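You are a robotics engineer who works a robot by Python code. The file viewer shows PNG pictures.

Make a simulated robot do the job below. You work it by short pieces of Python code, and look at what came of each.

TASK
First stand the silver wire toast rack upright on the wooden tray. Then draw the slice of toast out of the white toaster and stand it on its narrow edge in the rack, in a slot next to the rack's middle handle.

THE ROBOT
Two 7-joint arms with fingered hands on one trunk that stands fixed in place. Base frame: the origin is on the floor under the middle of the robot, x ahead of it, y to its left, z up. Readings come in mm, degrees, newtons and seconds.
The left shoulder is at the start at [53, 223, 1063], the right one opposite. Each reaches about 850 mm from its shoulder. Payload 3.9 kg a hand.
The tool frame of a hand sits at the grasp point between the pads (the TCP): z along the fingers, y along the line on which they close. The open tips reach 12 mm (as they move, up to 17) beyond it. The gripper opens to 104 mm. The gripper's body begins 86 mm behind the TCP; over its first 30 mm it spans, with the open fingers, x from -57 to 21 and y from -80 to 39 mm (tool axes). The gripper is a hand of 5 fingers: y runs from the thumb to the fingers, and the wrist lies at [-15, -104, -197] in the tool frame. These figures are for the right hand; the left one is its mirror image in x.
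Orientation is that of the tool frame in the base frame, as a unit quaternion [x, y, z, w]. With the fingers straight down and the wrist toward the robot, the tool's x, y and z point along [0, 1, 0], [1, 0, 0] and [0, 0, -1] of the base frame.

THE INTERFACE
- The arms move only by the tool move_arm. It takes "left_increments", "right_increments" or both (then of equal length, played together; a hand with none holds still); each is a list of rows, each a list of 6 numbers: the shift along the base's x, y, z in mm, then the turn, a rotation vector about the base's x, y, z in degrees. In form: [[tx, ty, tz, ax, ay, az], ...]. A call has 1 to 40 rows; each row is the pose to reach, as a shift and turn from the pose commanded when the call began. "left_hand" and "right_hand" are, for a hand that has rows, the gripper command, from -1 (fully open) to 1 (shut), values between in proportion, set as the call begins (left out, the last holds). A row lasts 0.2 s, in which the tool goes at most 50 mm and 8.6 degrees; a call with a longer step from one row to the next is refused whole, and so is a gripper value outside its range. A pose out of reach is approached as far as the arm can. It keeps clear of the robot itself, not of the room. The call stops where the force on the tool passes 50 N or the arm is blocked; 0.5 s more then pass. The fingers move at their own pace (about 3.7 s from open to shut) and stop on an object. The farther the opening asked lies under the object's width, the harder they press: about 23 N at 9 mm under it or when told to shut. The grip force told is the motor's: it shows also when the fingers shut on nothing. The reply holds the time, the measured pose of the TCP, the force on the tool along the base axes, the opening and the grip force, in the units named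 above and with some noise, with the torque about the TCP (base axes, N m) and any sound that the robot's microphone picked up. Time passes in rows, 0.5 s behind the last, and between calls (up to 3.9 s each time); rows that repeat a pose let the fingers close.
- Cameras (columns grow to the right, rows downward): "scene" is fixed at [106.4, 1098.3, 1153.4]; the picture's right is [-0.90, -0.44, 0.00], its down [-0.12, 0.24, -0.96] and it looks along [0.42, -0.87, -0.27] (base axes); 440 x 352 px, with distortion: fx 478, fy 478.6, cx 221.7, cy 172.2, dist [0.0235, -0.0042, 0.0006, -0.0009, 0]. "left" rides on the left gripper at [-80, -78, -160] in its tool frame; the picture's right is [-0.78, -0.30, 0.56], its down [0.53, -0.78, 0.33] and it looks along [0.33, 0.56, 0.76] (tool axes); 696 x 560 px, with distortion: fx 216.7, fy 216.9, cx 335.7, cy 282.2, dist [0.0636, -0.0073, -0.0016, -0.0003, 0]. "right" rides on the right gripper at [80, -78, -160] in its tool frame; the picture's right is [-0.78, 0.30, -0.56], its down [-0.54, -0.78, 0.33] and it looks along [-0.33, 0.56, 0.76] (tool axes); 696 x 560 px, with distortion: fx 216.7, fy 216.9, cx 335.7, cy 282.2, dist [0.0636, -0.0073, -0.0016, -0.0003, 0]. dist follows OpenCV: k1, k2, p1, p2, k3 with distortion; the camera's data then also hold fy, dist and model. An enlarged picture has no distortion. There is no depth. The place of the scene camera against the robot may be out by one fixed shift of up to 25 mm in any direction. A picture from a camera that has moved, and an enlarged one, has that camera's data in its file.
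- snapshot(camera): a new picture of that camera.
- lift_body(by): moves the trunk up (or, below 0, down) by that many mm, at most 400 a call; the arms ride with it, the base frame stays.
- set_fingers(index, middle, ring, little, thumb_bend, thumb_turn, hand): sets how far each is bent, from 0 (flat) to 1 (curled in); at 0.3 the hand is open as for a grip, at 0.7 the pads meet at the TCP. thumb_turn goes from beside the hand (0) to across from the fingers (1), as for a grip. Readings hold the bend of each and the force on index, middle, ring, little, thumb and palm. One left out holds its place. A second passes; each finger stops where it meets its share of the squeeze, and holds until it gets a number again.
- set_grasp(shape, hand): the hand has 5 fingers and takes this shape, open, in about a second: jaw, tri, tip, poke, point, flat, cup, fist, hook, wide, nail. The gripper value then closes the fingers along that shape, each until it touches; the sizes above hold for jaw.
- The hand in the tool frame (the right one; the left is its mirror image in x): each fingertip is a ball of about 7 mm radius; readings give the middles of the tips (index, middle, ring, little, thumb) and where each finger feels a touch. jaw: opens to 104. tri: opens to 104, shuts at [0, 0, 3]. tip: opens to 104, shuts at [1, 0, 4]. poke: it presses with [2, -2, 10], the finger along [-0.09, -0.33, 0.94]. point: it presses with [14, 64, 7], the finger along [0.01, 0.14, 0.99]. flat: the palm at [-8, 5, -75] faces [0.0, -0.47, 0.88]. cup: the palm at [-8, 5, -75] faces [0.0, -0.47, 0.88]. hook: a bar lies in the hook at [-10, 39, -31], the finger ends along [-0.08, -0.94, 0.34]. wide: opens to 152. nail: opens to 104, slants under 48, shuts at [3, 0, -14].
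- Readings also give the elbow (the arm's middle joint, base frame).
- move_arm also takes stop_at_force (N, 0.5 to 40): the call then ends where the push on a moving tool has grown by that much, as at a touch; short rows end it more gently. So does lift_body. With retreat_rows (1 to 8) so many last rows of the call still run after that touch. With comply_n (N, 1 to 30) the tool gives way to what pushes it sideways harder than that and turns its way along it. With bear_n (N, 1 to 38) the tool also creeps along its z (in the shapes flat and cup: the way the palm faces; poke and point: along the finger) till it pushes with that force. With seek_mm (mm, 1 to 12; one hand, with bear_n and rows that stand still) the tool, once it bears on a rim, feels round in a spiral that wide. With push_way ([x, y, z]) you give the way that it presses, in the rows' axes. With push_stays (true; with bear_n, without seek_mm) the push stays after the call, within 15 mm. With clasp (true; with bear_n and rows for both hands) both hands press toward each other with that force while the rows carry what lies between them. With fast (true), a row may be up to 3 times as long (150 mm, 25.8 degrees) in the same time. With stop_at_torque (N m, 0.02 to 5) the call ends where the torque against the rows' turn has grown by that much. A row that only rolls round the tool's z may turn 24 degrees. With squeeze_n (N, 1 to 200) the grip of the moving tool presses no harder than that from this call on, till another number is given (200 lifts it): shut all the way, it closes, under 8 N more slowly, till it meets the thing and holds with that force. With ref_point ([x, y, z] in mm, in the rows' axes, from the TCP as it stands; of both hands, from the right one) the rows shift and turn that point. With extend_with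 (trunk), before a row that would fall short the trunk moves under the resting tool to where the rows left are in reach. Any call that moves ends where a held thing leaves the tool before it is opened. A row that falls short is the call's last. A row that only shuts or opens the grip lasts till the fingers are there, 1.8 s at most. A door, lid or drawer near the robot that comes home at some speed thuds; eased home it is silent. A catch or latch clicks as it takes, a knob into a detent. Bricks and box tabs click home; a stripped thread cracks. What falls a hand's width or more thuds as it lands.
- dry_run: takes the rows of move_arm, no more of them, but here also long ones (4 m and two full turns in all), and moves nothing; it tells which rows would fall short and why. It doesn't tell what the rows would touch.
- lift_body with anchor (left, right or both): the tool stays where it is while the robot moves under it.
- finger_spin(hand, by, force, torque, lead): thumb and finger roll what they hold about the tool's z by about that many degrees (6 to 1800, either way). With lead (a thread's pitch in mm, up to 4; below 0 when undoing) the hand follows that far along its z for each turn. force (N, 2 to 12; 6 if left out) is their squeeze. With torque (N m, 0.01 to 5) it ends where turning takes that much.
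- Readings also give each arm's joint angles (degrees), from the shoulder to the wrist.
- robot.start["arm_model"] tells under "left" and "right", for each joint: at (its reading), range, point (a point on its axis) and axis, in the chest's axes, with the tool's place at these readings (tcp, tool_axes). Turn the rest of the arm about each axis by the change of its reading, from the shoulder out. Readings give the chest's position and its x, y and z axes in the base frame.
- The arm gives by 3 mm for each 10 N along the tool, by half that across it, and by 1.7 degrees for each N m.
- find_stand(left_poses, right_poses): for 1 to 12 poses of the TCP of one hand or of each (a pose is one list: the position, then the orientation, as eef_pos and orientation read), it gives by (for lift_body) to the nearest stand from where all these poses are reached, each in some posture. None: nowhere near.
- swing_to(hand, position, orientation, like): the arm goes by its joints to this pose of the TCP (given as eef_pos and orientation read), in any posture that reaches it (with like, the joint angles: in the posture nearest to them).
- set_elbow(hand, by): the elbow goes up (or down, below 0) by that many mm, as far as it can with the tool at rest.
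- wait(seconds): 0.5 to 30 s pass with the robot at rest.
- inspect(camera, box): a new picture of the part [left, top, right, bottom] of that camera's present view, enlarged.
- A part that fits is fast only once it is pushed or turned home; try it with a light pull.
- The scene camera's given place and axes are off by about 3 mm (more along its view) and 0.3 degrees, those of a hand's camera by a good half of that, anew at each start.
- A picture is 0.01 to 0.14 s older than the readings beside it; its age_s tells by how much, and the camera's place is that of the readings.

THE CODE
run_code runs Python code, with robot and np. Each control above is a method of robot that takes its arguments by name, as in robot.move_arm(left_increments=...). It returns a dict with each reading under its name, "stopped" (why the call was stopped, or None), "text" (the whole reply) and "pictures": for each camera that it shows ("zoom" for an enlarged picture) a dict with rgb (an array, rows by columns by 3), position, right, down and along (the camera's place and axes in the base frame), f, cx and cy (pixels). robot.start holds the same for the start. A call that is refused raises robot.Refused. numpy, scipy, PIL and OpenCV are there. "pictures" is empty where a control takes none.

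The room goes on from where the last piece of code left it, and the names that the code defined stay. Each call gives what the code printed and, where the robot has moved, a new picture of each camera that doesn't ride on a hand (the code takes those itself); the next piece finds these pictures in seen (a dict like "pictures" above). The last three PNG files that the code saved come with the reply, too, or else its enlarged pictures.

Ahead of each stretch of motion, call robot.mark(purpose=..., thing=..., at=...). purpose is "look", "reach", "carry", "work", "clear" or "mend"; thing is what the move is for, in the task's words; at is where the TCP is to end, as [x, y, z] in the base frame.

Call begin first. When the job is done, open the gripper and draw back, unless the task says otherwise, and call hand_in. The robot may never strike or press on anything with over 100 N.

Request:
begin()

```text
The code runs in /workdir/runs/start0.
t: 0.0
left_eef_pos: [401.4, 452.2, 1071.6]
left_orientation: [0.707, 0.707, -0.001, 0.001]
left_force: [-0.4, -0.9, 0.2]
left_torque: [0.01, -0.01, 0.01]
left_opening: 103.6
left_gripper_force: 0.0
left_shape: jaw
left_bend: [0.3, 0.3, 0.3, 0.3, 0.3, 0.97]
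left_finger forces: [0.0, 0.0, 0.0, 0.0, 0.0, 0.0]
left_fingertips: [[-5.8, 57.0, 3.5], [11.6, 59.3, 4.4], [28.0, 59.6, -0.4], [43.2, 56.9, -18.4], [-1.1, -59.0, 1.7]]
left_joint angles: [34.4, 98.4, 8.4, 108.5, 96.8, -84.7, 19.6]
left_elbow: [47.3, 547.9, 1117.0]
right_eef_pos: [435.7, 31.8, 1043.2]
right_orientation: [0.708, 0.706, 0.0, -0.001]
right_force: [0.3, -0.1, -0.4]
right_torque: [-0.01, 0.01, 0.03]
right_opening: 103.7
right_gripper_force: 0.2
right_shape: jaw
right_bend: [0.3, 0.3, 0.3, 0.3, 0.3, 0.97]
right_finger forces: [0.0, 0.0, 0.1, 0.1, 0.0, 0.0]
right_fingertips: [[6.3, 57.9, 2.8], [-11.4, 59.3, 3.7], [-28.0, 58.7, -0.5], [-42.7, 57.2, -19.1], [0.4, -59.2, 3.0]]
right_joint angles: [117.7, 13.3, -75.7, 107.3, -104.1, 104.2, -89.9]
right_elbow: [354.9, -280.0, 1172.3]
trunk travel left (down, up): [-186.0, 205.0]
chest position: [14.9, 2.4, 1069.6]
chest axes: [[0.9885, 0.0001, -0.1511], [-0.0004, 1.0, -0.0021], [0.1511, 0.0022, 0.9885]]
at 0 s; pictures: scene
```

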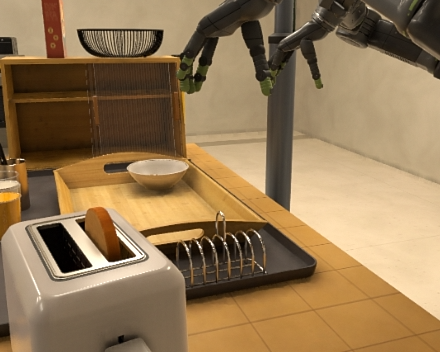

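```python
from PIL import Image
import json
print(robot.start.keys())
print(robot.start['arm_model'])
def save(p,name,scale=1):
    im=Image.fromarray(p['rgb'])
    if scale!=1: im=im.resize((int(im.width*scale),int(im.height*scale)),Image.LANCZOS)
    im.save(name)
S={}
for c in ['scene','left','right']:
    r=robot.snapshot(camera=c)
    p=r['pictures'][c]; S[c]=p
    print(c,{k:v for k,v in p.items() if k!='rgb'})
    save(p,c+'.png',2 if c!='scene' else 3)
```

```text
dict_keys(['stopped', 'text', 't', 'left_eef_pos', 'left_orientation', 'left_force', 'left_torque', 'left_opening', 'left_gripper_force', 'left_shape', 'left_bend', 'left_finger forces', 'left_fingertips', 'left_joint angles', 'left_elbow', 'right_eef_pos', 'right_orientation', 'right_force', 'right_torque', 'right_opening', 'right_gripper_force', 'right_shape', 'right_bend', 'right_finger forces', 'right_fingertips', 'right_joint angles', 'right_elbow', 'trunk travel left (down, up)', 'chest position', 'chest axes', 'pictures', 'arm_model'])
{'left': {'at': [34.42, 98.36, 8.42, 108.48, 96.83, -84.69, 19.57], 'range': [[-66.0, 170.0], [-23.0, 147.0], [-147.0, 147.0], [2.0, 144.0], [-164.0, 164.0], [-115.0, 115.0], [-172.0, 172.0]], 'point': [[38.8, 151.3, 0.8], [38.8, 220.8, 1.0], [30.7, 318.0, 13.0], [26.4, 544.4, 54.5], [99.4, 530.6, 119.7], [247.8, 461.7, 244.3], [287.2, 461.9, 205.8]], 'axis': [[0.0003, -1.0, -0.0021], [0.8244, -0.0009, 0.5661], [0.0826, -0.9891, -0.1219], [0.6746, 0.1456, -0.7237], [-0.7219, 0.3349, -0.6056], [-0.2333, -0.9417, -0.2426], [-0.7155, -0.0027, 0.6986]], 'slides': [False, False, False, False, False, False, False], 'tcp': [380.8, 447.4, 65.0], 'tool_axes': [[-0.0008, 1.0, 0.0031], [0.9885, 0.0003, 0.151], [0.151, 0.0032, -0.9885]]}, 'right': {'at': [117.74, 13.27, -75.74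, 107.29, -104.09, 104.2, -89.87], 'range': [[-66.0, 170.0], [-23.0, 147.0], [-147.0, 147.0], [2.0, 144.0], [-164.0, 164.0], [-115.0, 115.0], [-172.0, 172.0]], 'point': [[38.9, -155.8, 0.2], [39.0, -225.3, 0.0], [123.6, -247.9, 44.6], [322.7, -281.9, 155.0], [322.4, -186.9, 182.5], [285.8, 12.2, 218.3], [325.1, 12.4, 179.9]], 'axis': [[0.0003, -1.0, -0.0021], [0.4663, 0.002, -0.8846], [0.8611, -0.2302, 0.4534], [-0.5019, -0.2417, 0.8305], [-0.178, 0.9685, 0.1743], [-0.6988, 0.0003, -0.7154], [0.7154, 0.0039, -0.6987]], 'slides': [False, False, False, False, False, False, False], 'tcp': [418.8, 28.2, 39.1], 'tool_axes': [[-0.0011, 1.0, 0.0045], [0.9886, 0.0004, 0.1508], [0.1508, 0.0046, -0.9886]]}}
scene {'position': array([ 106.4, 1098.3, 1153.4]), 'right': array([-0.8983, -0.4394,  0.    ]), 'down': array([-0.1171,  0.2395, -0.9638]), 'along': array([ 0.4235, -0.8658, -0.2666]), 'f': 478.0, 'cx': 221.7, 'cy': 172.2, 'fy': 478.6, 'dist': array([ 0.0235, -0.0042,  0.0006, -0.0009,  0.    ]), 'model': 'radial', 'age_s': 0.088}
left {'position': array([ 324.8,  371.7, 1233.5]), 'right': array([-0.2957, -0.7765, -0.5564]), 'down': array([-0.7769,  0.5343, -0.3329]), 'along': array([ 0.5558,  0.3338, -0.7613]), 'f': 216.7, 'cx': 335.7, 'cy': 282.2, 'fy': 216.9, 'dist': array([ 0.0636, -0.0073, -0.0016, -0.0003,  0.    ]), 'model': 'radial', 'age_s': 0.036}
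right {'position': array([ 357. ,  111.6, 1202.9]), 'right': array([ 0.2971, -0.7764,  0.5559]), 'down': array([-0.7767, -0.5351, -0.3323]), 'along': array([ 0.5554, -0.333 , -0.7619]), 'f': 216.7, 'cx': 335.7, 'cy': 282.2, 'fy': 216.9, 'dist': array([ 0.0636, -0.0073, -0.0016, -0.0003,  0.    ]), 'model': 'radial', 'age_s': 0.016}
at 0 s; pictures: scene.png, left.png, right.png
```

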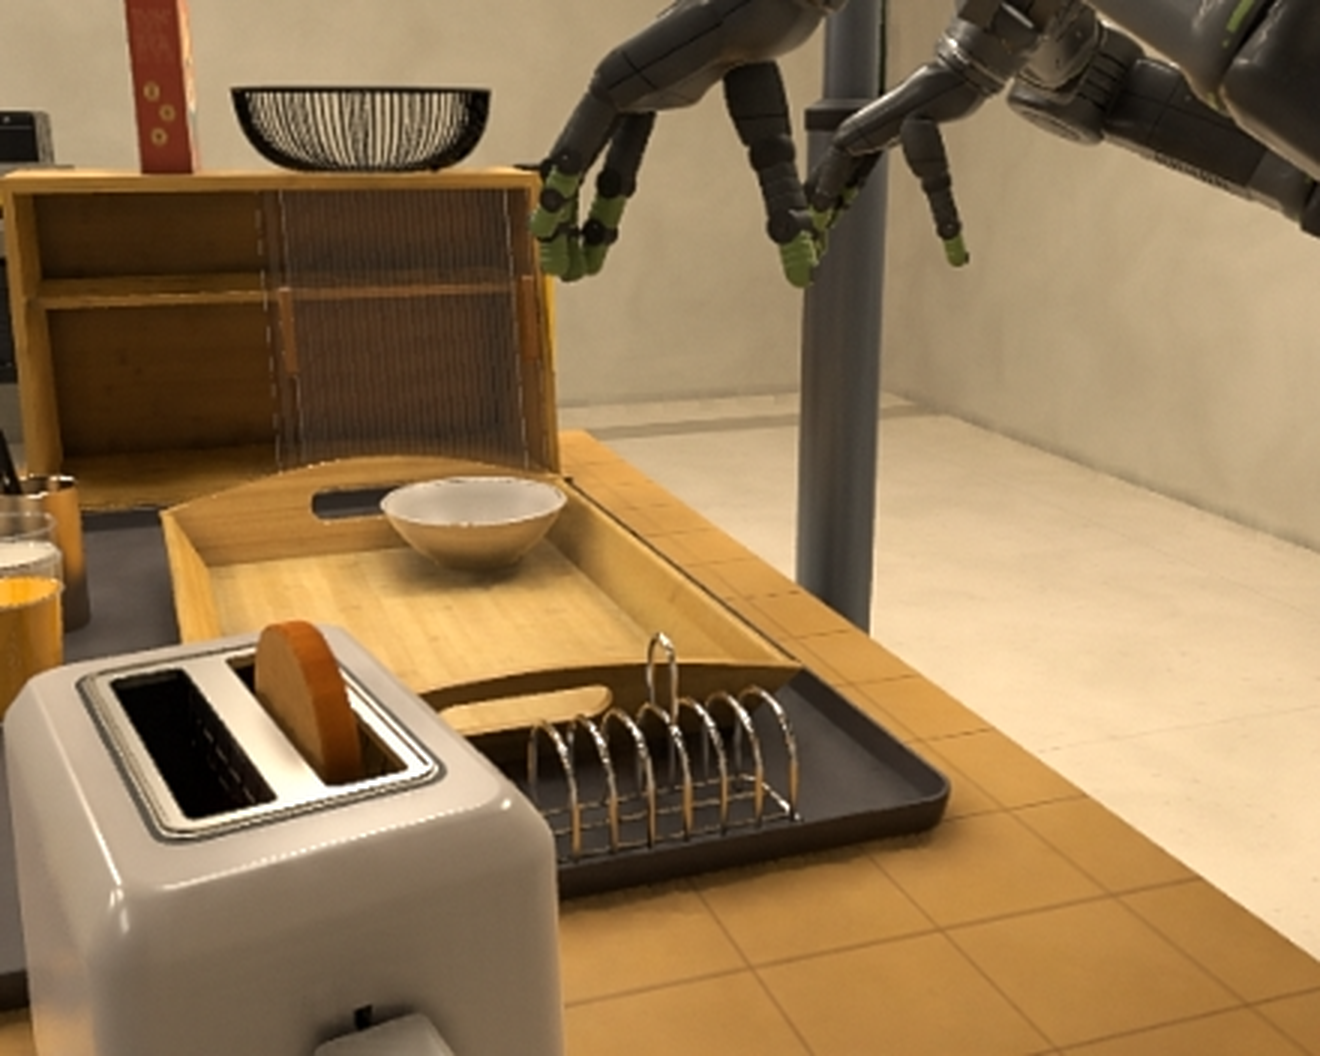

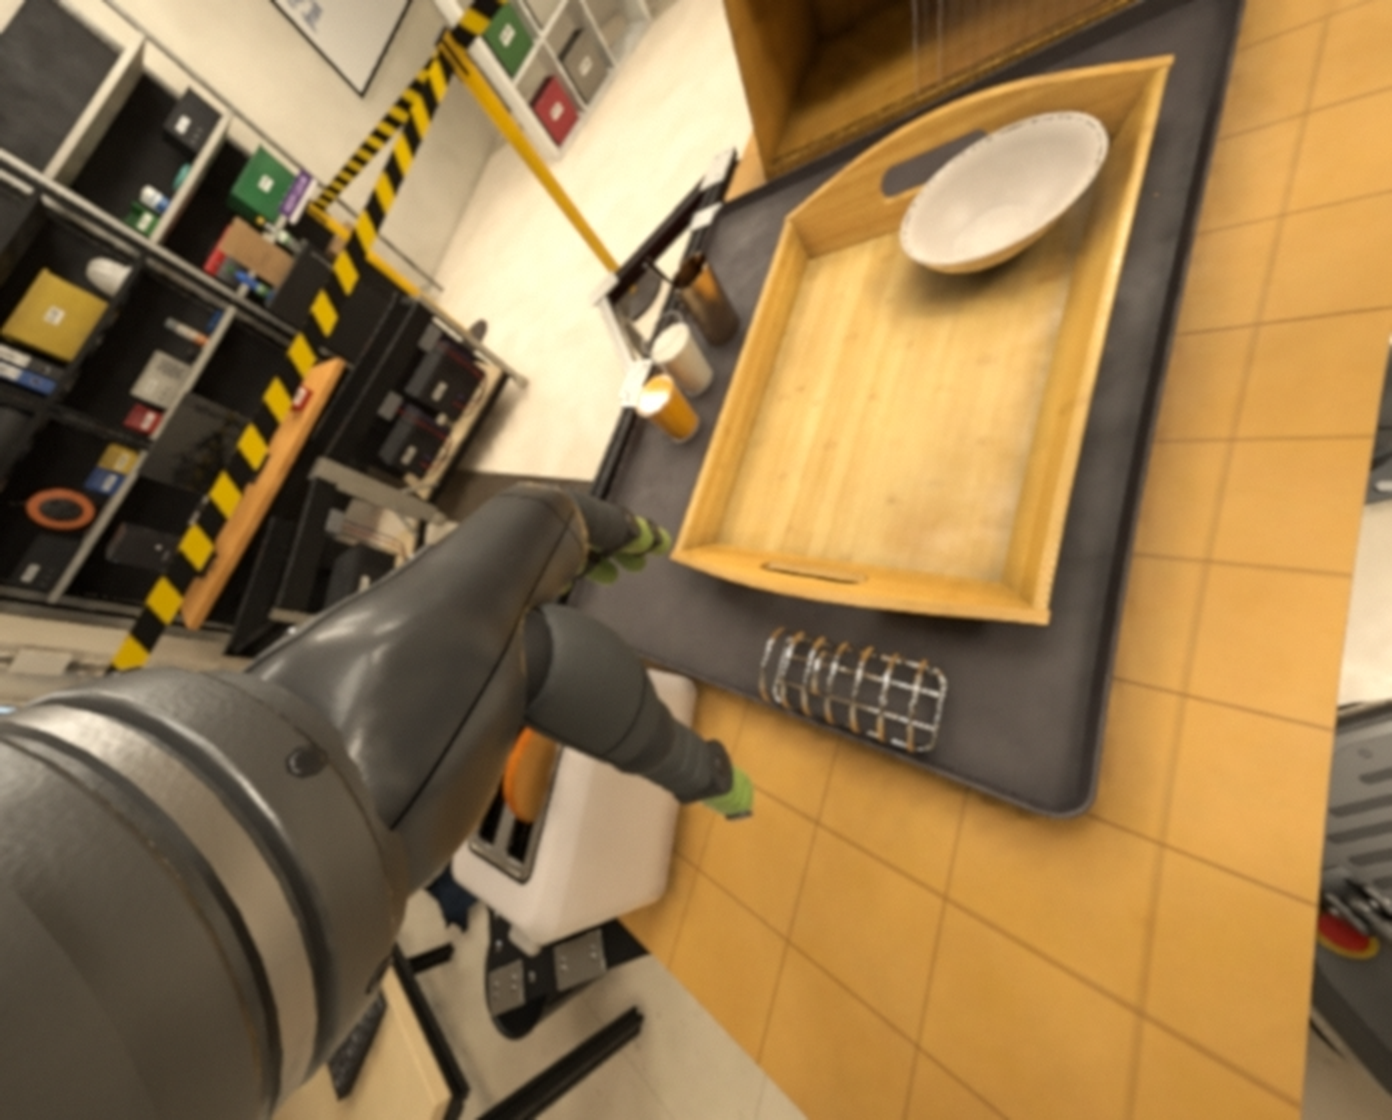

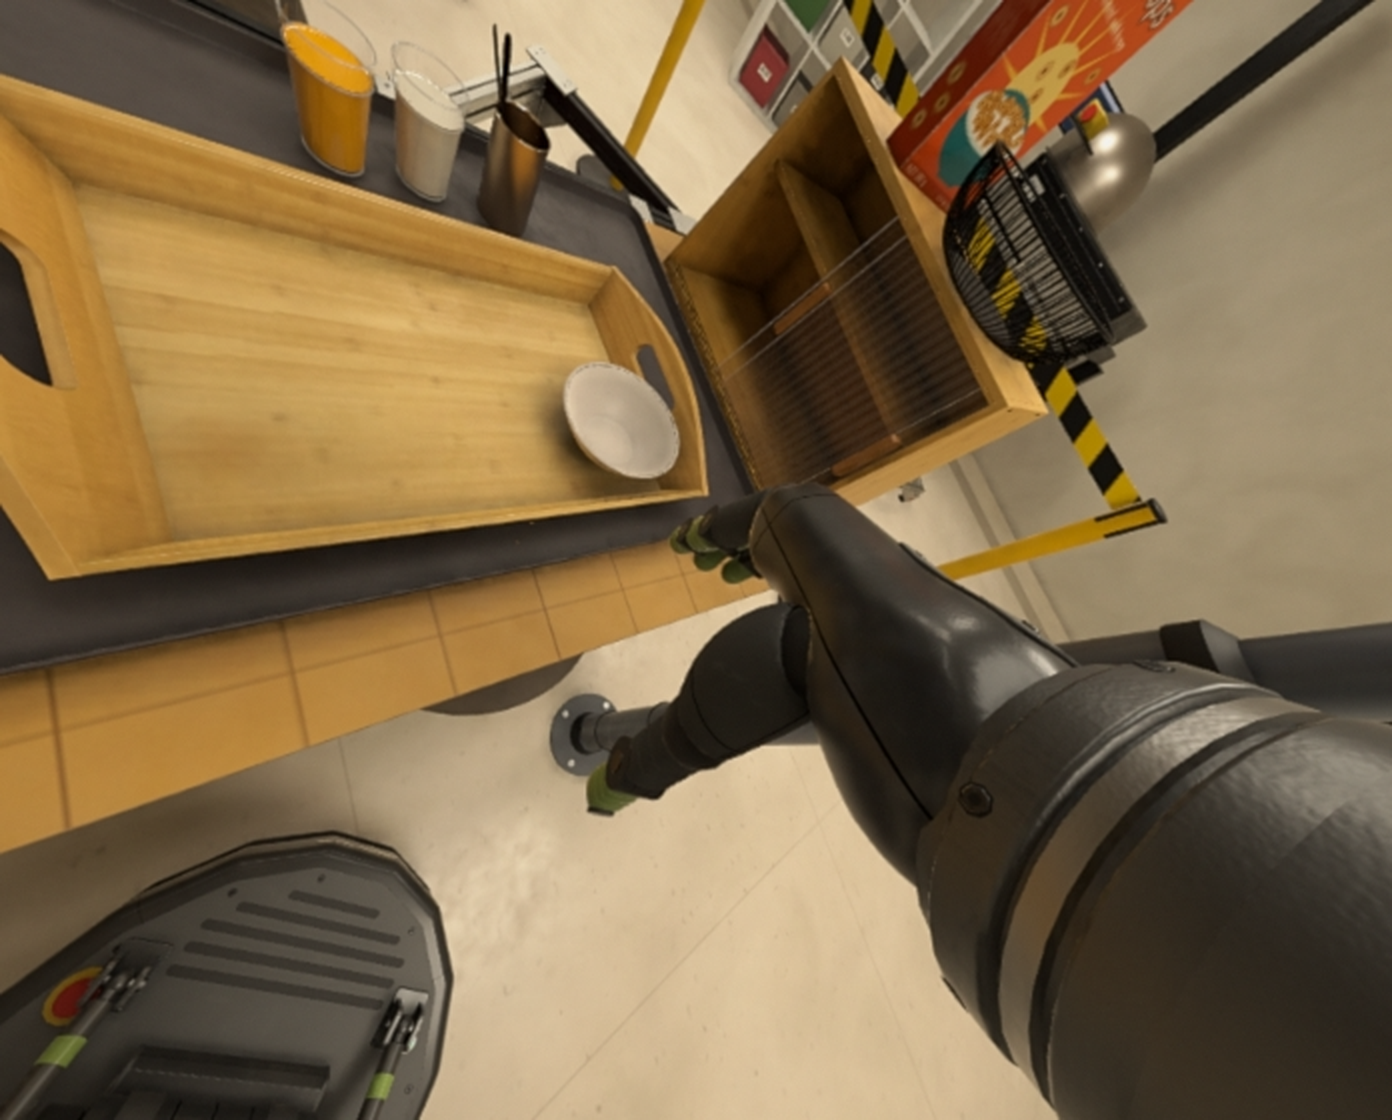

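```python
import cv2
from scipy.spatial.transform import Rotation as Rot
from scipy.optimize import least_squares
def ray(p,u,v):
    K=np.array([[p['f'],0,p['cx']],[0,p.get('fy',p['f']),p['cy']],[0,0,1]])
    d=np.array(p.get('dist',np.zeros(5)),float)
    xy=cv2.undistortPointsIter(np.array([[[u,v]]],float),K,d,None,None,(cv2.TERM_CRITERIA_COUNT|cv2.TERM_CRITERIA_EPS,100,1e-9))[0,0]
    r=xy[0]*np.array(p['right'])+xy[1]*np.array(p['down'])+np.array(p['along'])
    return np.array(p['position'],float), r/np.linalg.norm(r)
def proj(p,X):
    X=np.atleast_2d(np.array(X,float))-p['position']
    R=np.array([p['right'],p['down'],p['along']])
    Xc=X@R.T
    K=np.array([[p['f'],0,p['cx']],[0,p.get('fy',p['f']),p['cy']],[0,0,1]])
    d=np.array(p.get('dist',np.zeros(5)),float)
    return cv2.projectPoints(Xc,np.zeros(3),np.zeros(3),K,d)[0][:,0]
def tri(*obs):
    A=np.zeros((3,3));b=np.zeros(3);rs=[]
    for p,u,v in obs:
        o,d=ray(p,u,v);M=np.eye(3)-np.outer(d,d);A+=M;b+=M@o;rs.append((o,M))
    X=np.linalg.solve(A,b)
    return X.round(1),[round(float(np.linalg.norm(M@(X-o))),1) for o,M in rs]
def onz(p,u,v,z):
    o,d=ray(p,u,v);return (o+d*(z-o[2])/d[2]).round(1)
def zoom(cam,box,name):
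    r=robot.inspect(camera=cam,box=box);p=r['pictures']['zoom'];save(p,name)
    print(name,p['rgb'].shape,{k:v for k,v in p.items() if k!='rgb'})
    return p
Z={}
Z['s_rack']=zoom('scene',[160,195,280,300],'z1.png')
Z['l_rack']=zoom('left',[365,290,490,395],'z2.png')
Z['s_toast']=zoom('scene',[10,180,170,310],'z3.png')
```

```text
z1.png (351, 440, 3) {'position': array([ 106.4, 1098.3, 1153.4]), 'right': array([-0.8983, -0.4394,  0.    ]), 'down': array([-0.1171,  0.2395, -0.9638]), 'along': array([ 0.4235, -0.8658, -0.2666]), 'f': 1602.5, 'cx': 225.6, 'cy': -76.5, 'age_s': 0.088}
z2.png (562, 696, 3) {'position': array([ 324.8,  371.7, 1233.5]), 'right': array([-0.2957, -0.7765, -0.5564]), 'down': array([-0.7769,  0.5343, -0.3329]), 'along': array([ 0.5558,  0.3338, -0.7613]), 'f': 1178.5, 'cx': -138.4, 'cy': -42.3, 'age_s': 0.036}
z3.png (351, 440, 3) {'position': array([ 106.4, 1098.3, 1153.4]), 'right': array([-0.8983, -0.4394,  0.    ]), 'down': array([-0.1171,  0.2395, -0.9638]), 'along': array([ 0.4235, -0.8658, -0.2666]), 'f': 1294.3, 'cx': 574.6, 'cy': -21.1, 'age_s': 0.088}
at 0 s; pictures: z1.png, z2.png, z3.png
```

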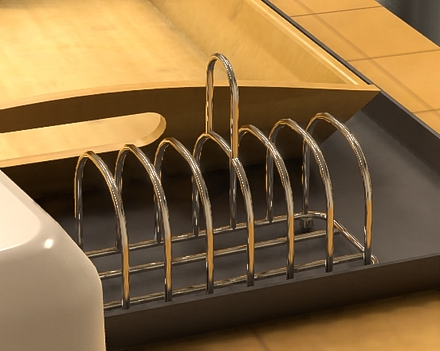

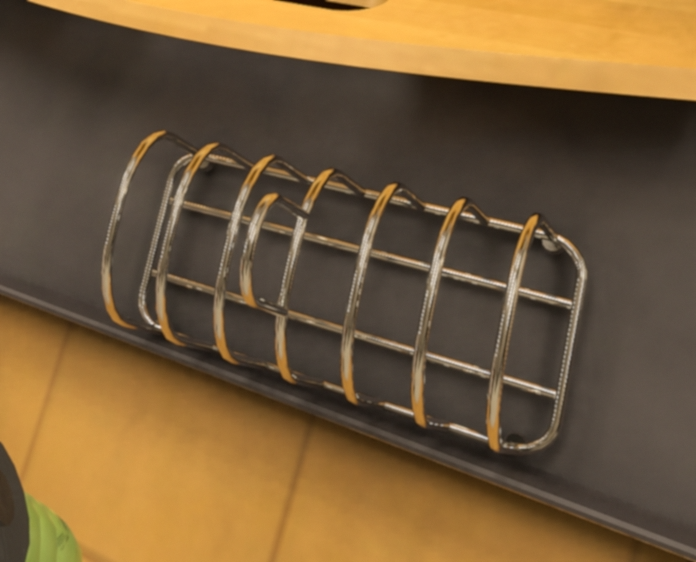

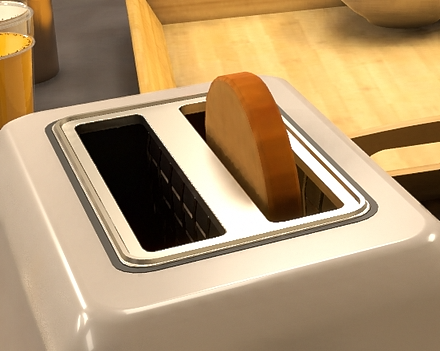

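```python
L,Rr,Sc=S['left'],S['right'],S['scene']
def q(p,u,v,s): return (p,(u+.5)/s-.5,(v+.5)/s-.5)
pts={'nl':((1047,622),(52,578),(803,666)),'fr':((788,217),(614,266),(163,512)),'nr':((1172,58),(706,492),(568,479)),
'fr_floor':((808,258),(590,304),(208,566)),'nl_floor':((1003,584),(166,541),None),'fl_floor':((718,545),(76,185),None)}
for k,(a,b,c) in pts.items():
    X,e=tri(q(L,*a,2),q(Rr,*b,2)); print(k,X,e)
    if c:
        o,d=ray(*q(Sc,*c,3)); v=X-o; print('  scene off',(v-d*(v@d)).round(1))
print('handle top',tri((Z['s_rack'],219,55),(Z['l_rack'],250,245)))
for n,a,b in [('h1',(86,152),(112,220)),('h7',(321,115),(507,315)),('h2',(129,147),(171,235)),('h6',(284,121),(431,297))]:
    print(n,tri((Z['s_rack'],*a),(Z['l_rack'],*b)))
print('foot',tri((Z['s_rack'],307,227),(Z['l_rack'],549,243)))
Z['l_toast']=zoom('left',[215,330,365,480],'z1.png')
Z['s_h']=zoom('scene',[190,203,263,262],'z2.png')
save(Z['s_h'],'z2.png',2)
save(Z['s_rack'],'z3.png',3)
```

```text
nl [395.2 289.2 805.4] [0.7, 0.7]
  scene off [-10.1   1.2 -12. ]
fr [1022.9  191.9  811.4] [1.6, 1.6]
  scene off [-12.4  -8.7 -11.2]
nr [774.7 -67.5 813.6] [0.8, 0.8]
  scene off [-6.4 -1.7 -7.1]
fr_floor [990.2 193.4 761.7] [1.9, 1.9]
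  scene off [ -5.9   0.3 -14.8]
nl_floor [443.6 286.3 767.6] [0.1, 0.1]
fl_floor [656.1 505.9 757.2] [0.0, 0.0]
handle top (array([422.6, 445. , 884.8]), [6.5, 6.5])
h1 (array([465.5, 493.8, 843.4]), [9.9, 9.9])
h7 (array([385.9, 398.1, 843.7]), [8.6, 8.6])
h2 (array([451.5, 477.2, 842.5]), [9.8, 9.8])
h6 (array([399. , 413.7, 843.5]), [9.0, 9.0])
foot (array([406.5, 377. , 769. ]), [4.1, 4.1])
z1.png (562, 696, 3) {'position': array([ 324.8,  371.7, 1233.5]), 'right': array([-0.2957, -0.7765, -0.5564]), 'down': array([-0.7769,  0.5343, -0.3329]), 'along': array([ 0.5558,  0.3338, -0.7613]), 'f': 852.3, 'cx': 522.9, 'cy': -184.6, 'age_s': 0.036}
z2.png (351, 440, 3) {'position': array([ 106.4, 1098.3, 1153.4]), 'right': array([-0.8983, -0.4394,  0.    ]), 'down': array([-0.1171,  0.2395, -0.9638]), 'along': array([ 0.4235, -0.8658, -0.2666]), 'f': 2850.9, 'cx': 191.2, 'cy': -183.6, 'age_s': 0.088}
at 0 s; pictures: z1.png, z2.png, z3.png
```

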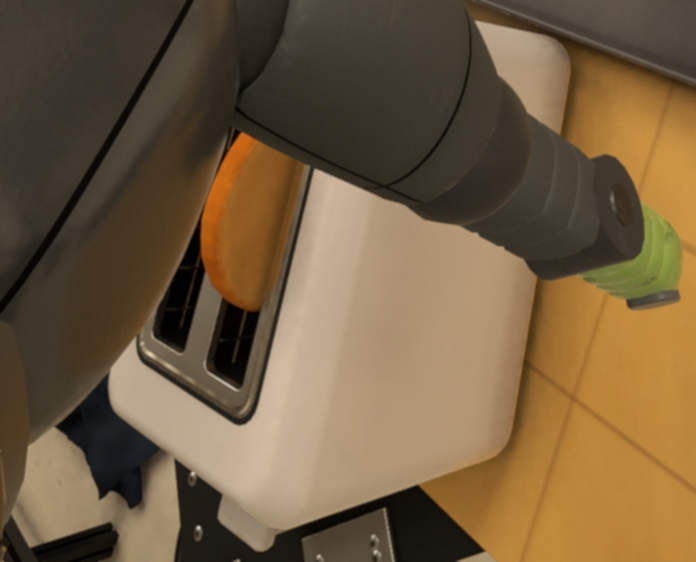

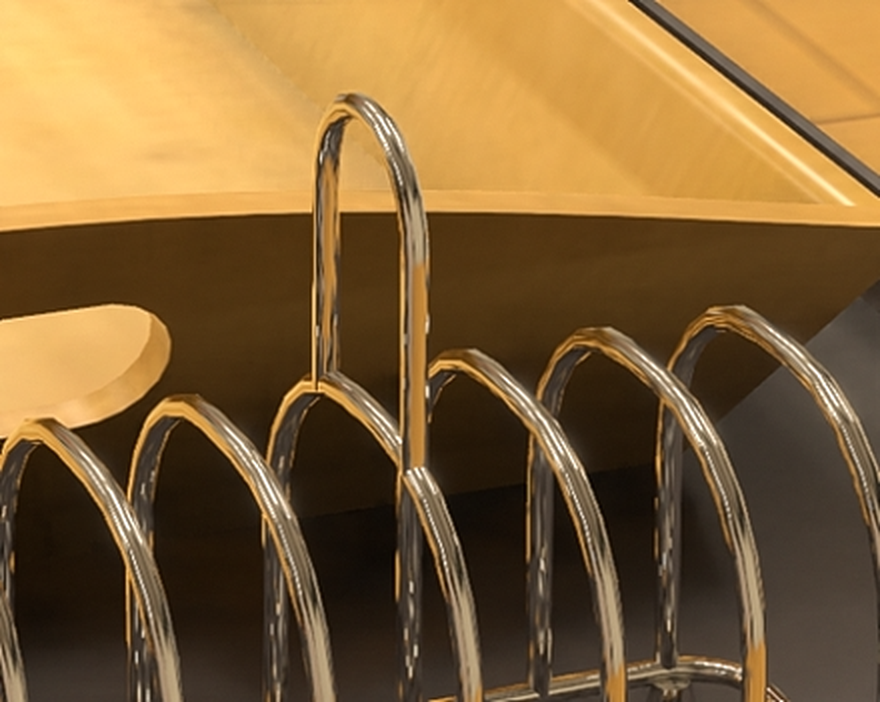

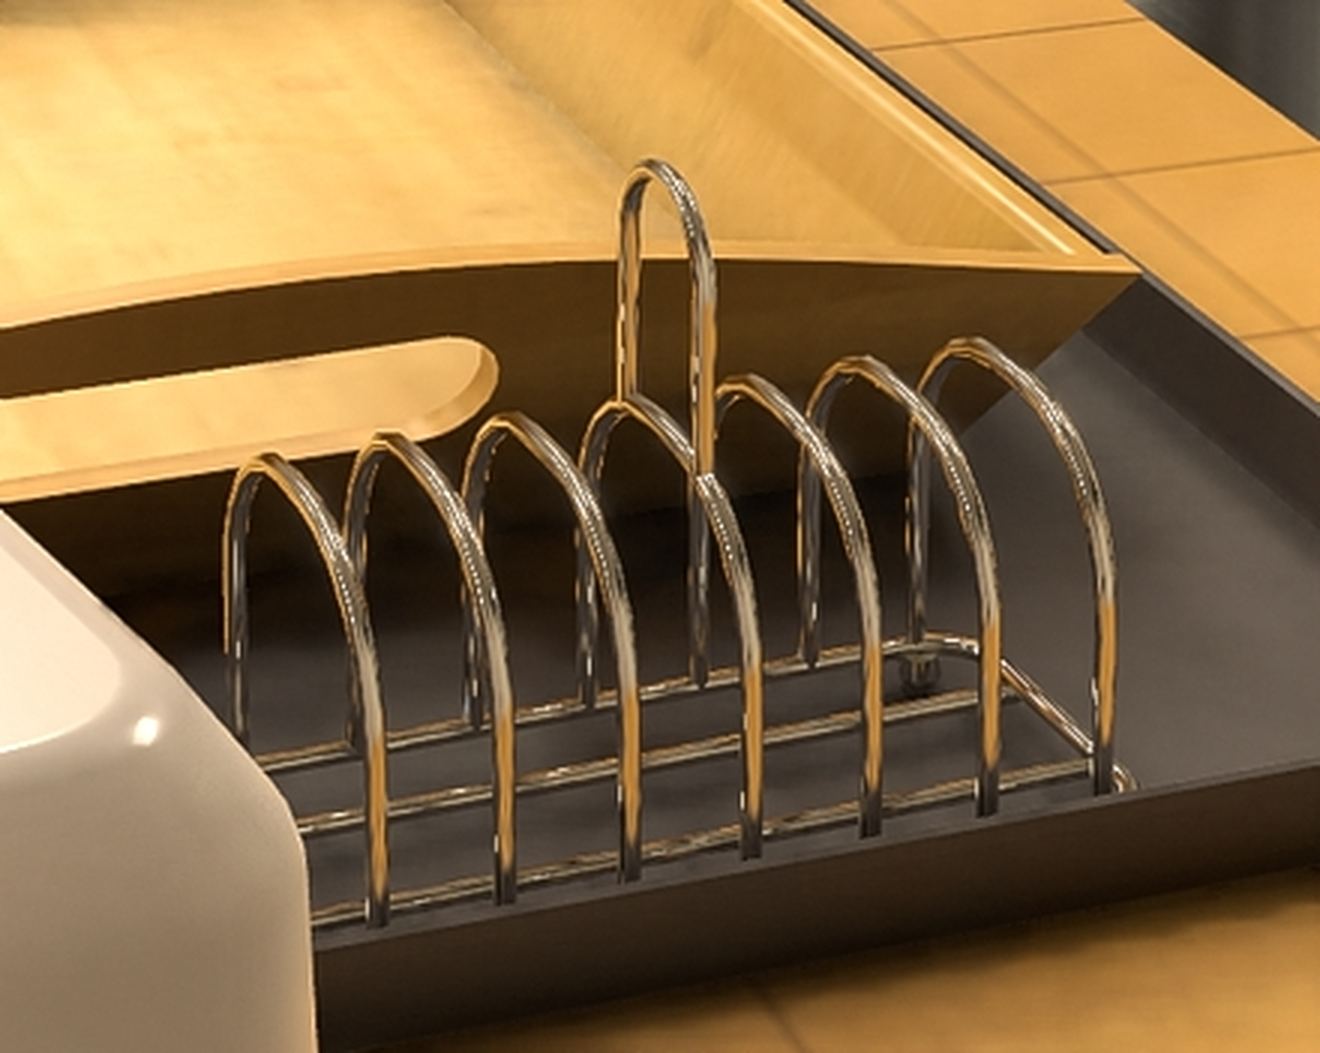

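```python
from PIL import ImageDraw
st=robot.start
def tips(r,h):
    return np.array(r[h+'_eef_pos'])+Rot.from_quat(r[h+'_orientation']).apply(np.array(r[h+'_fingertips']))
def overlay(p,name,pts=(),lines=(),scale=2,rad=None):
    im=Image.fromarray(p['rgb']);im=im.resize((int(im.width*scale),int(im.height*scale)),Image.LANCZOS);d=ImageDraw.Draw(im)
    for X in pts:
        u,v=(proj(p,X)[0]+.5)*scale-.5
        r_=3 if rad is None else rad*p['f']*scale/((np.array(X)-p['position'])@p['along'])
        d.ellipse([u-r_,v-r_,u+r_,v+r_],outline=(255,0,0))
    for ln in lines:
        uv=(proj(p,ln)+.5)*scale-.5
        d.line([tuple(x) for x in uv],fill=(0,255,255),width=1)
    im.save(name)
Z['s_lt']=zoom('scene',[170,30,280,110],'z1.png')
Z['s_rt']=zoom('scene',[260,45,335,105],'z2.png')
overlay(Z['s_lt'],'z1.png',tips(st,'left'),scale=3,rad=7)
overlay(Z['s_rt'],'z2.png',np.vstack([tips(st,'right'),tips(st,'left')]),scale=3,rad=7)
overlay(L,'z3.png',tips(st,'left'),scale=2,rad=7)
print(tips(st,'left'),tips(st,'right'))
```

```text
z1.png (351, 440, 3) {'position': array([ 106.4, 1098.3, 1153.4]), 'right': array([-0.8983, -0.4394,  0.    ]), 'down': array([-0.1171,  0.2395, -0.9638]), 'along': array([ 0.4235, -0.8658, -0.2666]), 'f': 1912.7, 'cx': 206.6, 'cy': 583.1, 'age_s': 0.088}
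z2.png (351, 440, 3) {'position': array([ 106.4, 1098.3, 1153.4]), 'right': array([-0.8983, -0.4394,  0.    ]), 'down': array([-0.1171,  0.2395, -0.9638]), 'along': array([ 0.4235, -0.8658, -0.2666]), 'f': 2800.0, 'cx': -223.5, 'cy': 743.3, 'age_s': 0.088}
[[ 458.4         446.39012224 1068.11642133]
 [ 460.7         463.78750665 1067.16720296]
 [ 461.          480.20101951 1071.92079064]
 [ 458.3         495.45187796 1089.87772012]
 [ 342.4         451.09519536 1069.90311854]] [[ 493.61358366   37.94020222 1040.32689294]
 [ 494.9622172    20.23760654 1039.39991187]
 [ 494.32117693    3.6334373  1043.57730711]
 [ 492.80585675  -11.08859289 1062.15863193]
 [ 376.49719076   32.37165573 1040.28442324]]
at 0 s; pictures: z1.png, z2.png, z3.png
```

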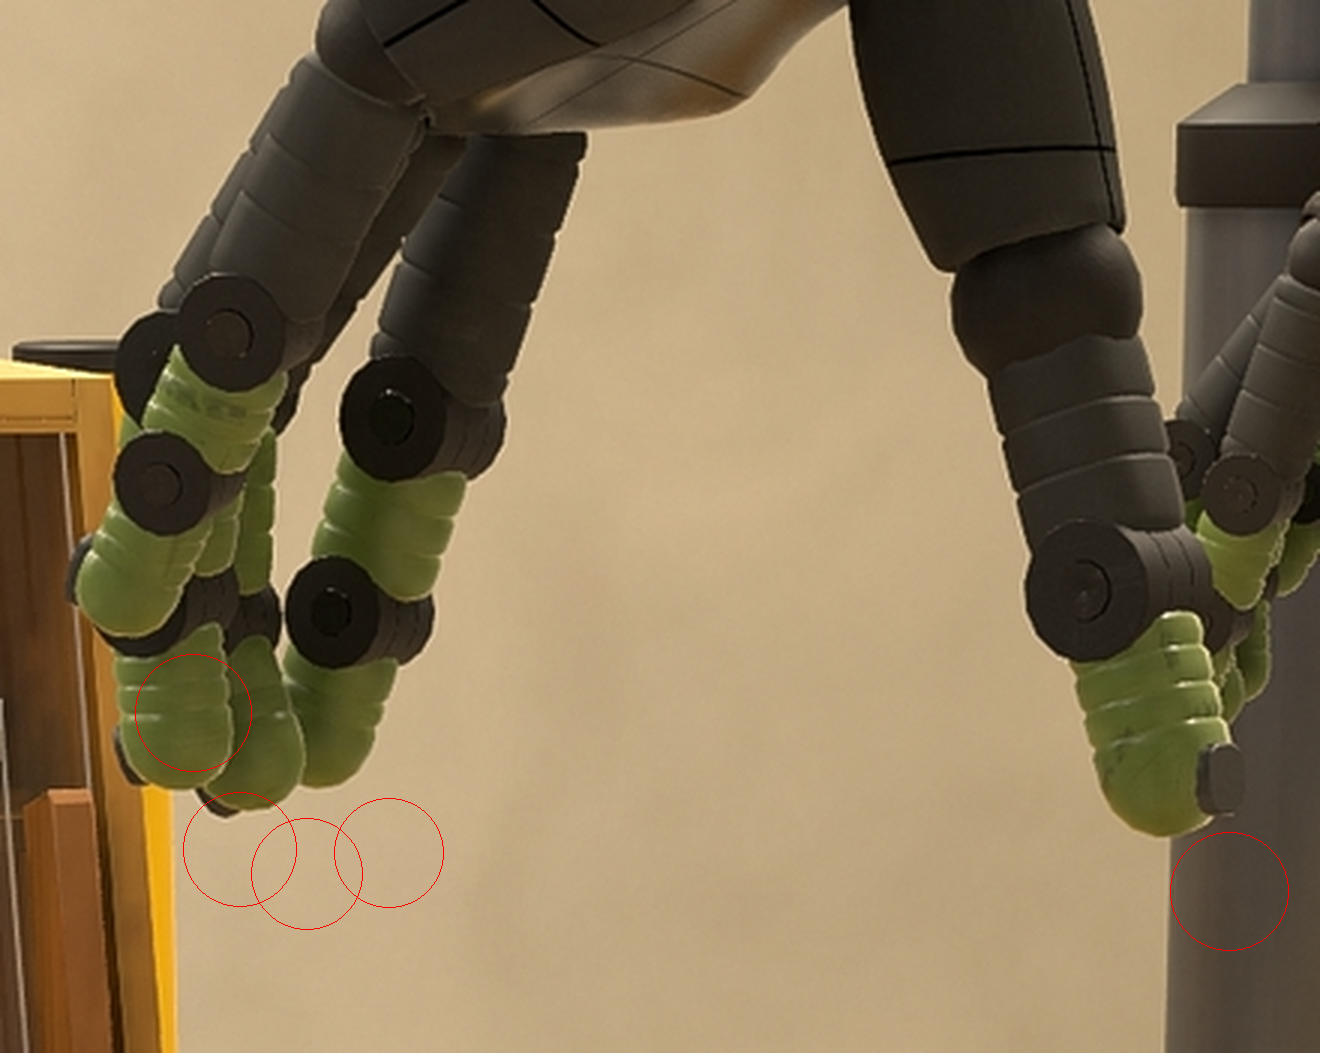

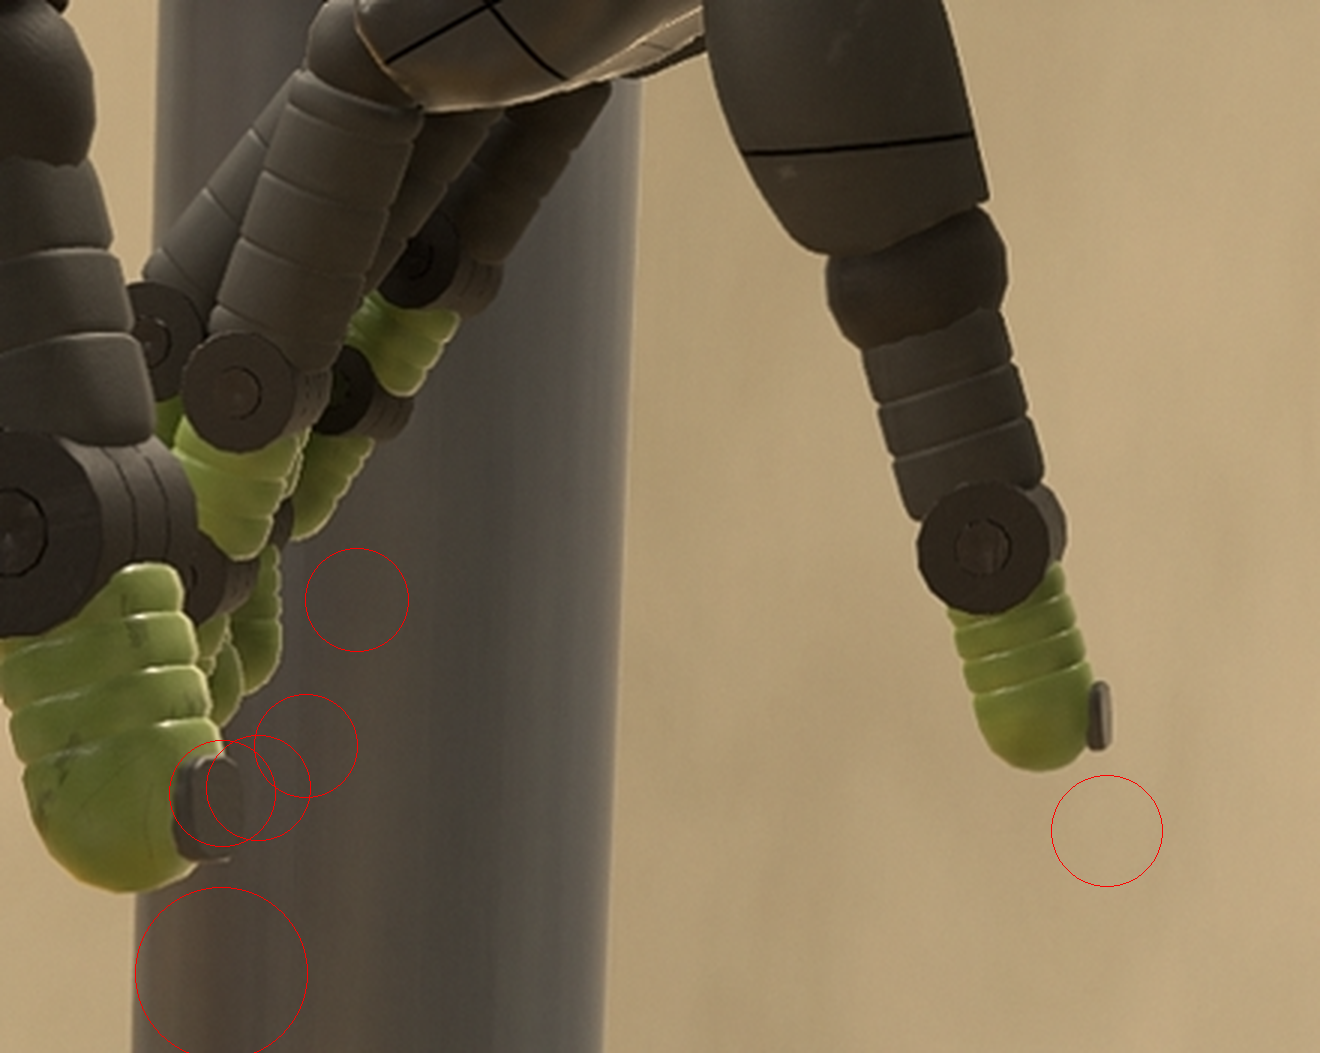

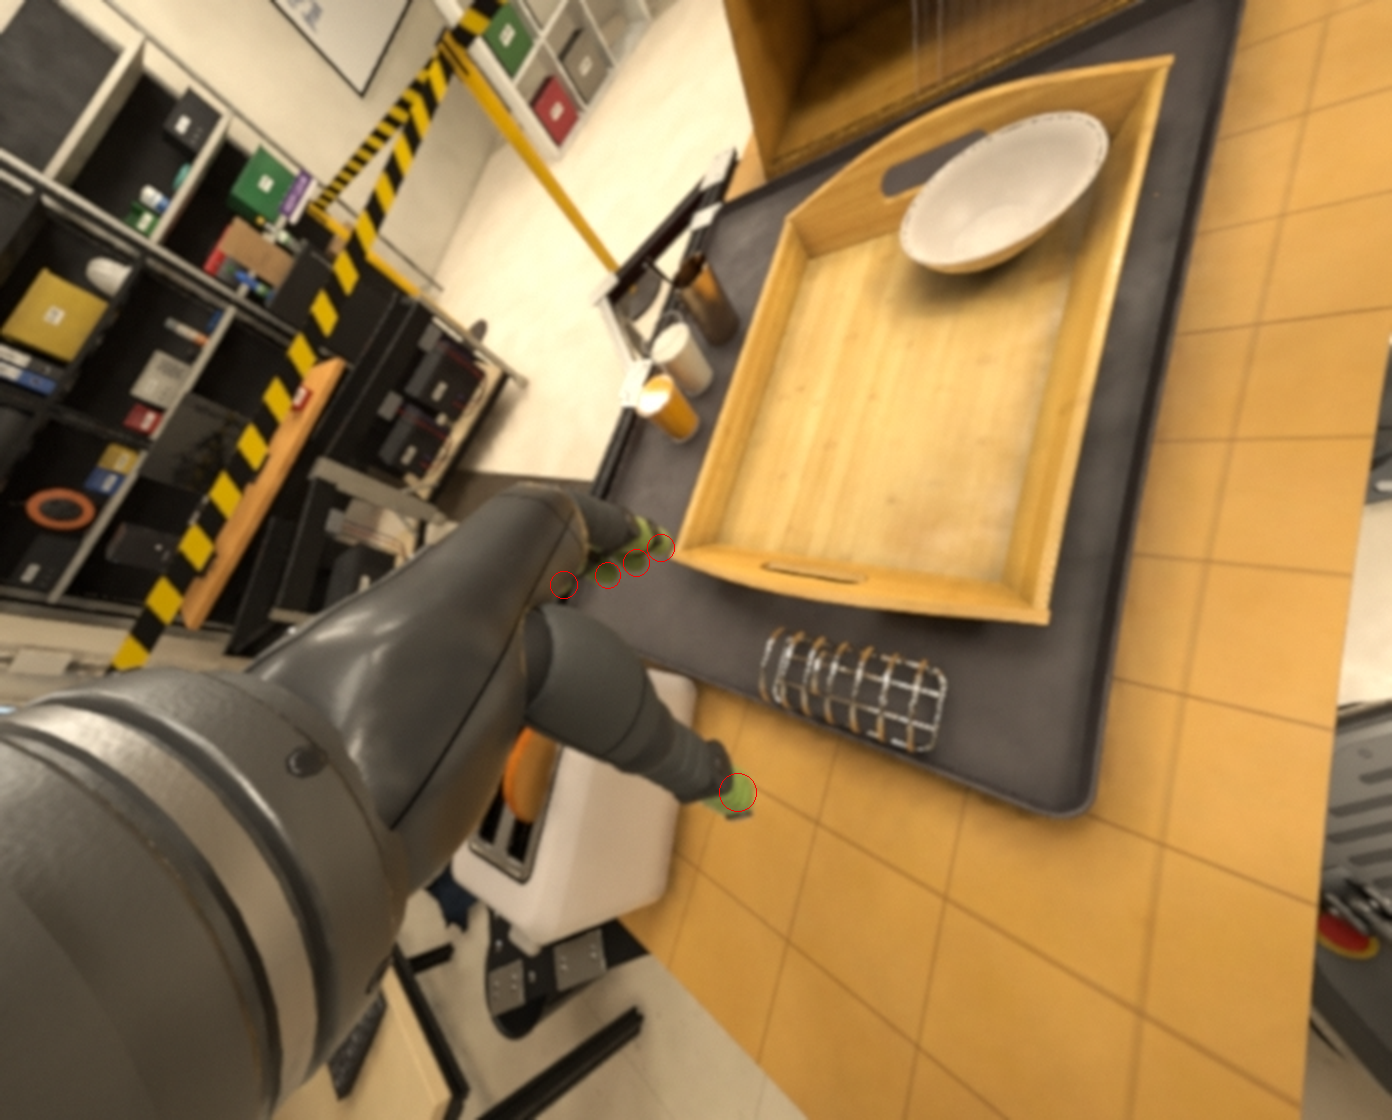

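```python
tl=tips(st,'left');tr=tips(st,'right')
obs=[(Z['s_lt'],tl[i],uv,3) for i,uv in enumerate([(326,735),(247,756),(174,733),(132,580),(1160,775)])]+[(Z['s_rt'],tr[4],(1036,714),3)]
obs2=[(Z['s_rack'],np.array([395.2,289.2,805.4]),(1141,268),3),(Sc,np.array([1022.9,191.9,811.4]),(163,512),3),(Sc,np.array([774.7,-67.5,813.6]),(568,479),3)]
def res(x):
    out=[]
    for ob,w in ((obs,1),(obs2,.4)):
        for p,X,uv,s in ob:
            o,d=ray(*q(p,*uv,s));v=X-o-x;out+=list(w*(v-d*(v@d)))
    return np.array(out)
so=least_squares(res,np.zeros(3));OFF=so.x;print(OFF,res(OFF).reshape(-1,3).round(1))
def C(p):
    p=dict(p);p['position']=np.array([106.4,1098.3,1153.4])+OFF;return p
sr=C(Z['s_rack']);lr=Z['l_rack'];sh=C(Z['s_h'])
print('handle foot near',tri(q(sh,415,472,2),(lr,283,312)))
print('handle foot far',tri(q(sh,326,385,2),(lr,304,214)))
print('foot',tri(q(sr,918,676,3),(lr,549,243)))
for n,a,b in [('7',(918,640),(552,233)),('6',(810,662),(484,222)),('5',(700,684),(420,207)),('4',(588,706),(360,193)),('3',(474,725),(303,179))]:
    print('hoop base',n,tri(q(sr,*a,3),(lr,*b)))
stt=C(Z['s_toast']);lt=Z['l_toast']
print('plate corner',tri((stt,372,215),(lt,244,423)),tri((stt,123,270),(lt,139,358)))
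print('slot corner',tri((stt,342,206),(lt,238,388)),tri((stt,226,234),(lt,182,352)),tri((stt,146,251),(lt,155,337)))
Z['s_t2']=zoom('scene',[68,200,148,272],'z1.png');save(Z['s_t2'],'z1.png',3)
Z['l_t2']=zoom('left',[215,355,325,448],'z2.png');save(Z['l_t2'],'z2.png',2)
save(lr,'z3.png',2)
```

```text
[ -6.94035019  -4.4236353  -14.46658819] [[ 0.3  0.2 -0.6]
 [ 0.8  0.5 -0.3]
 [ 0.4  0.2  0.2]
 [ 1.   0.7 -1.2]
 [-0.4 -0.2  0.7]
 [-1.7 -0.4 -0.3]
 [-0.1 -0.  -0. ]
 [-1.7 -2.2  1.1]
 [ 1.  -0.2  2.6]]
handle foot near (array([407.7, 454.9, 825.7]), [0.4, 0.4])
handle foot far (array([432. , 433.5, 825.7]), [0.7, 0.7])
foot (array([404. , 375.7, 757.2]), [0.6, 0.6])
hoop base 7 (array([405.4, 373. , 762.7]), [0.7, 0.7])
hoop base 6 (array([418.4, 389.7, 762.9]), [0.3, 0.3])
hoop base 5 (array([432.4, 405.5, 762.7]), [0.5, 0.5])
hoop base 4 (array([446.4, 421.2, 762.5]), [0.6, 0.6])
hoop base 3 (array([460.5, 436.8, 762.9]), [0.7, 0.7])
plate corner (array([360.6, 733.4, 927.6]), [1.4, 1.4]) (array([408.2, 806.6, 927.6]), [1.2, 1.2])
slot corner (array([374.1, 733.6, 928.7]), [1.5, 1.5]) (array([398.6, 769.8, 928.3]), [1.8, 1.8]) (array([412.8, 792.3, 927.6]), [0.2, 0.2])
z1.png (351, 440, 3) {'position': array([ 106.4, 1098.3, 1153.4]), 'right': array([-0.8983, -0.4394,  0.    ]), 'down': array([-0.1171,  0.2395, -0.9638]), 'along': array([ 0.4235, -0.8658, -0.2666]), 'f': 2334.9, 'cx': 773.7, 'cy': -135.1, 'age_s': 0.088}
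z2.png (562, 696, 3) {'position': array([ 324.8,  371.7, 1233.5]), 'right': array([-0.2957, -0.7765, -0.5564]), 'down': array([-0.7769,  0.5343, -0.3329]), 'along': array([ 0.5558,  0.3338, -0.7613]), 'f': 1357.5, 'cx': 749.4, 'cy': -446.0, 'age_s': 0.036}
at 0 s; pictures: z1.png, z2.png, z3.png
```

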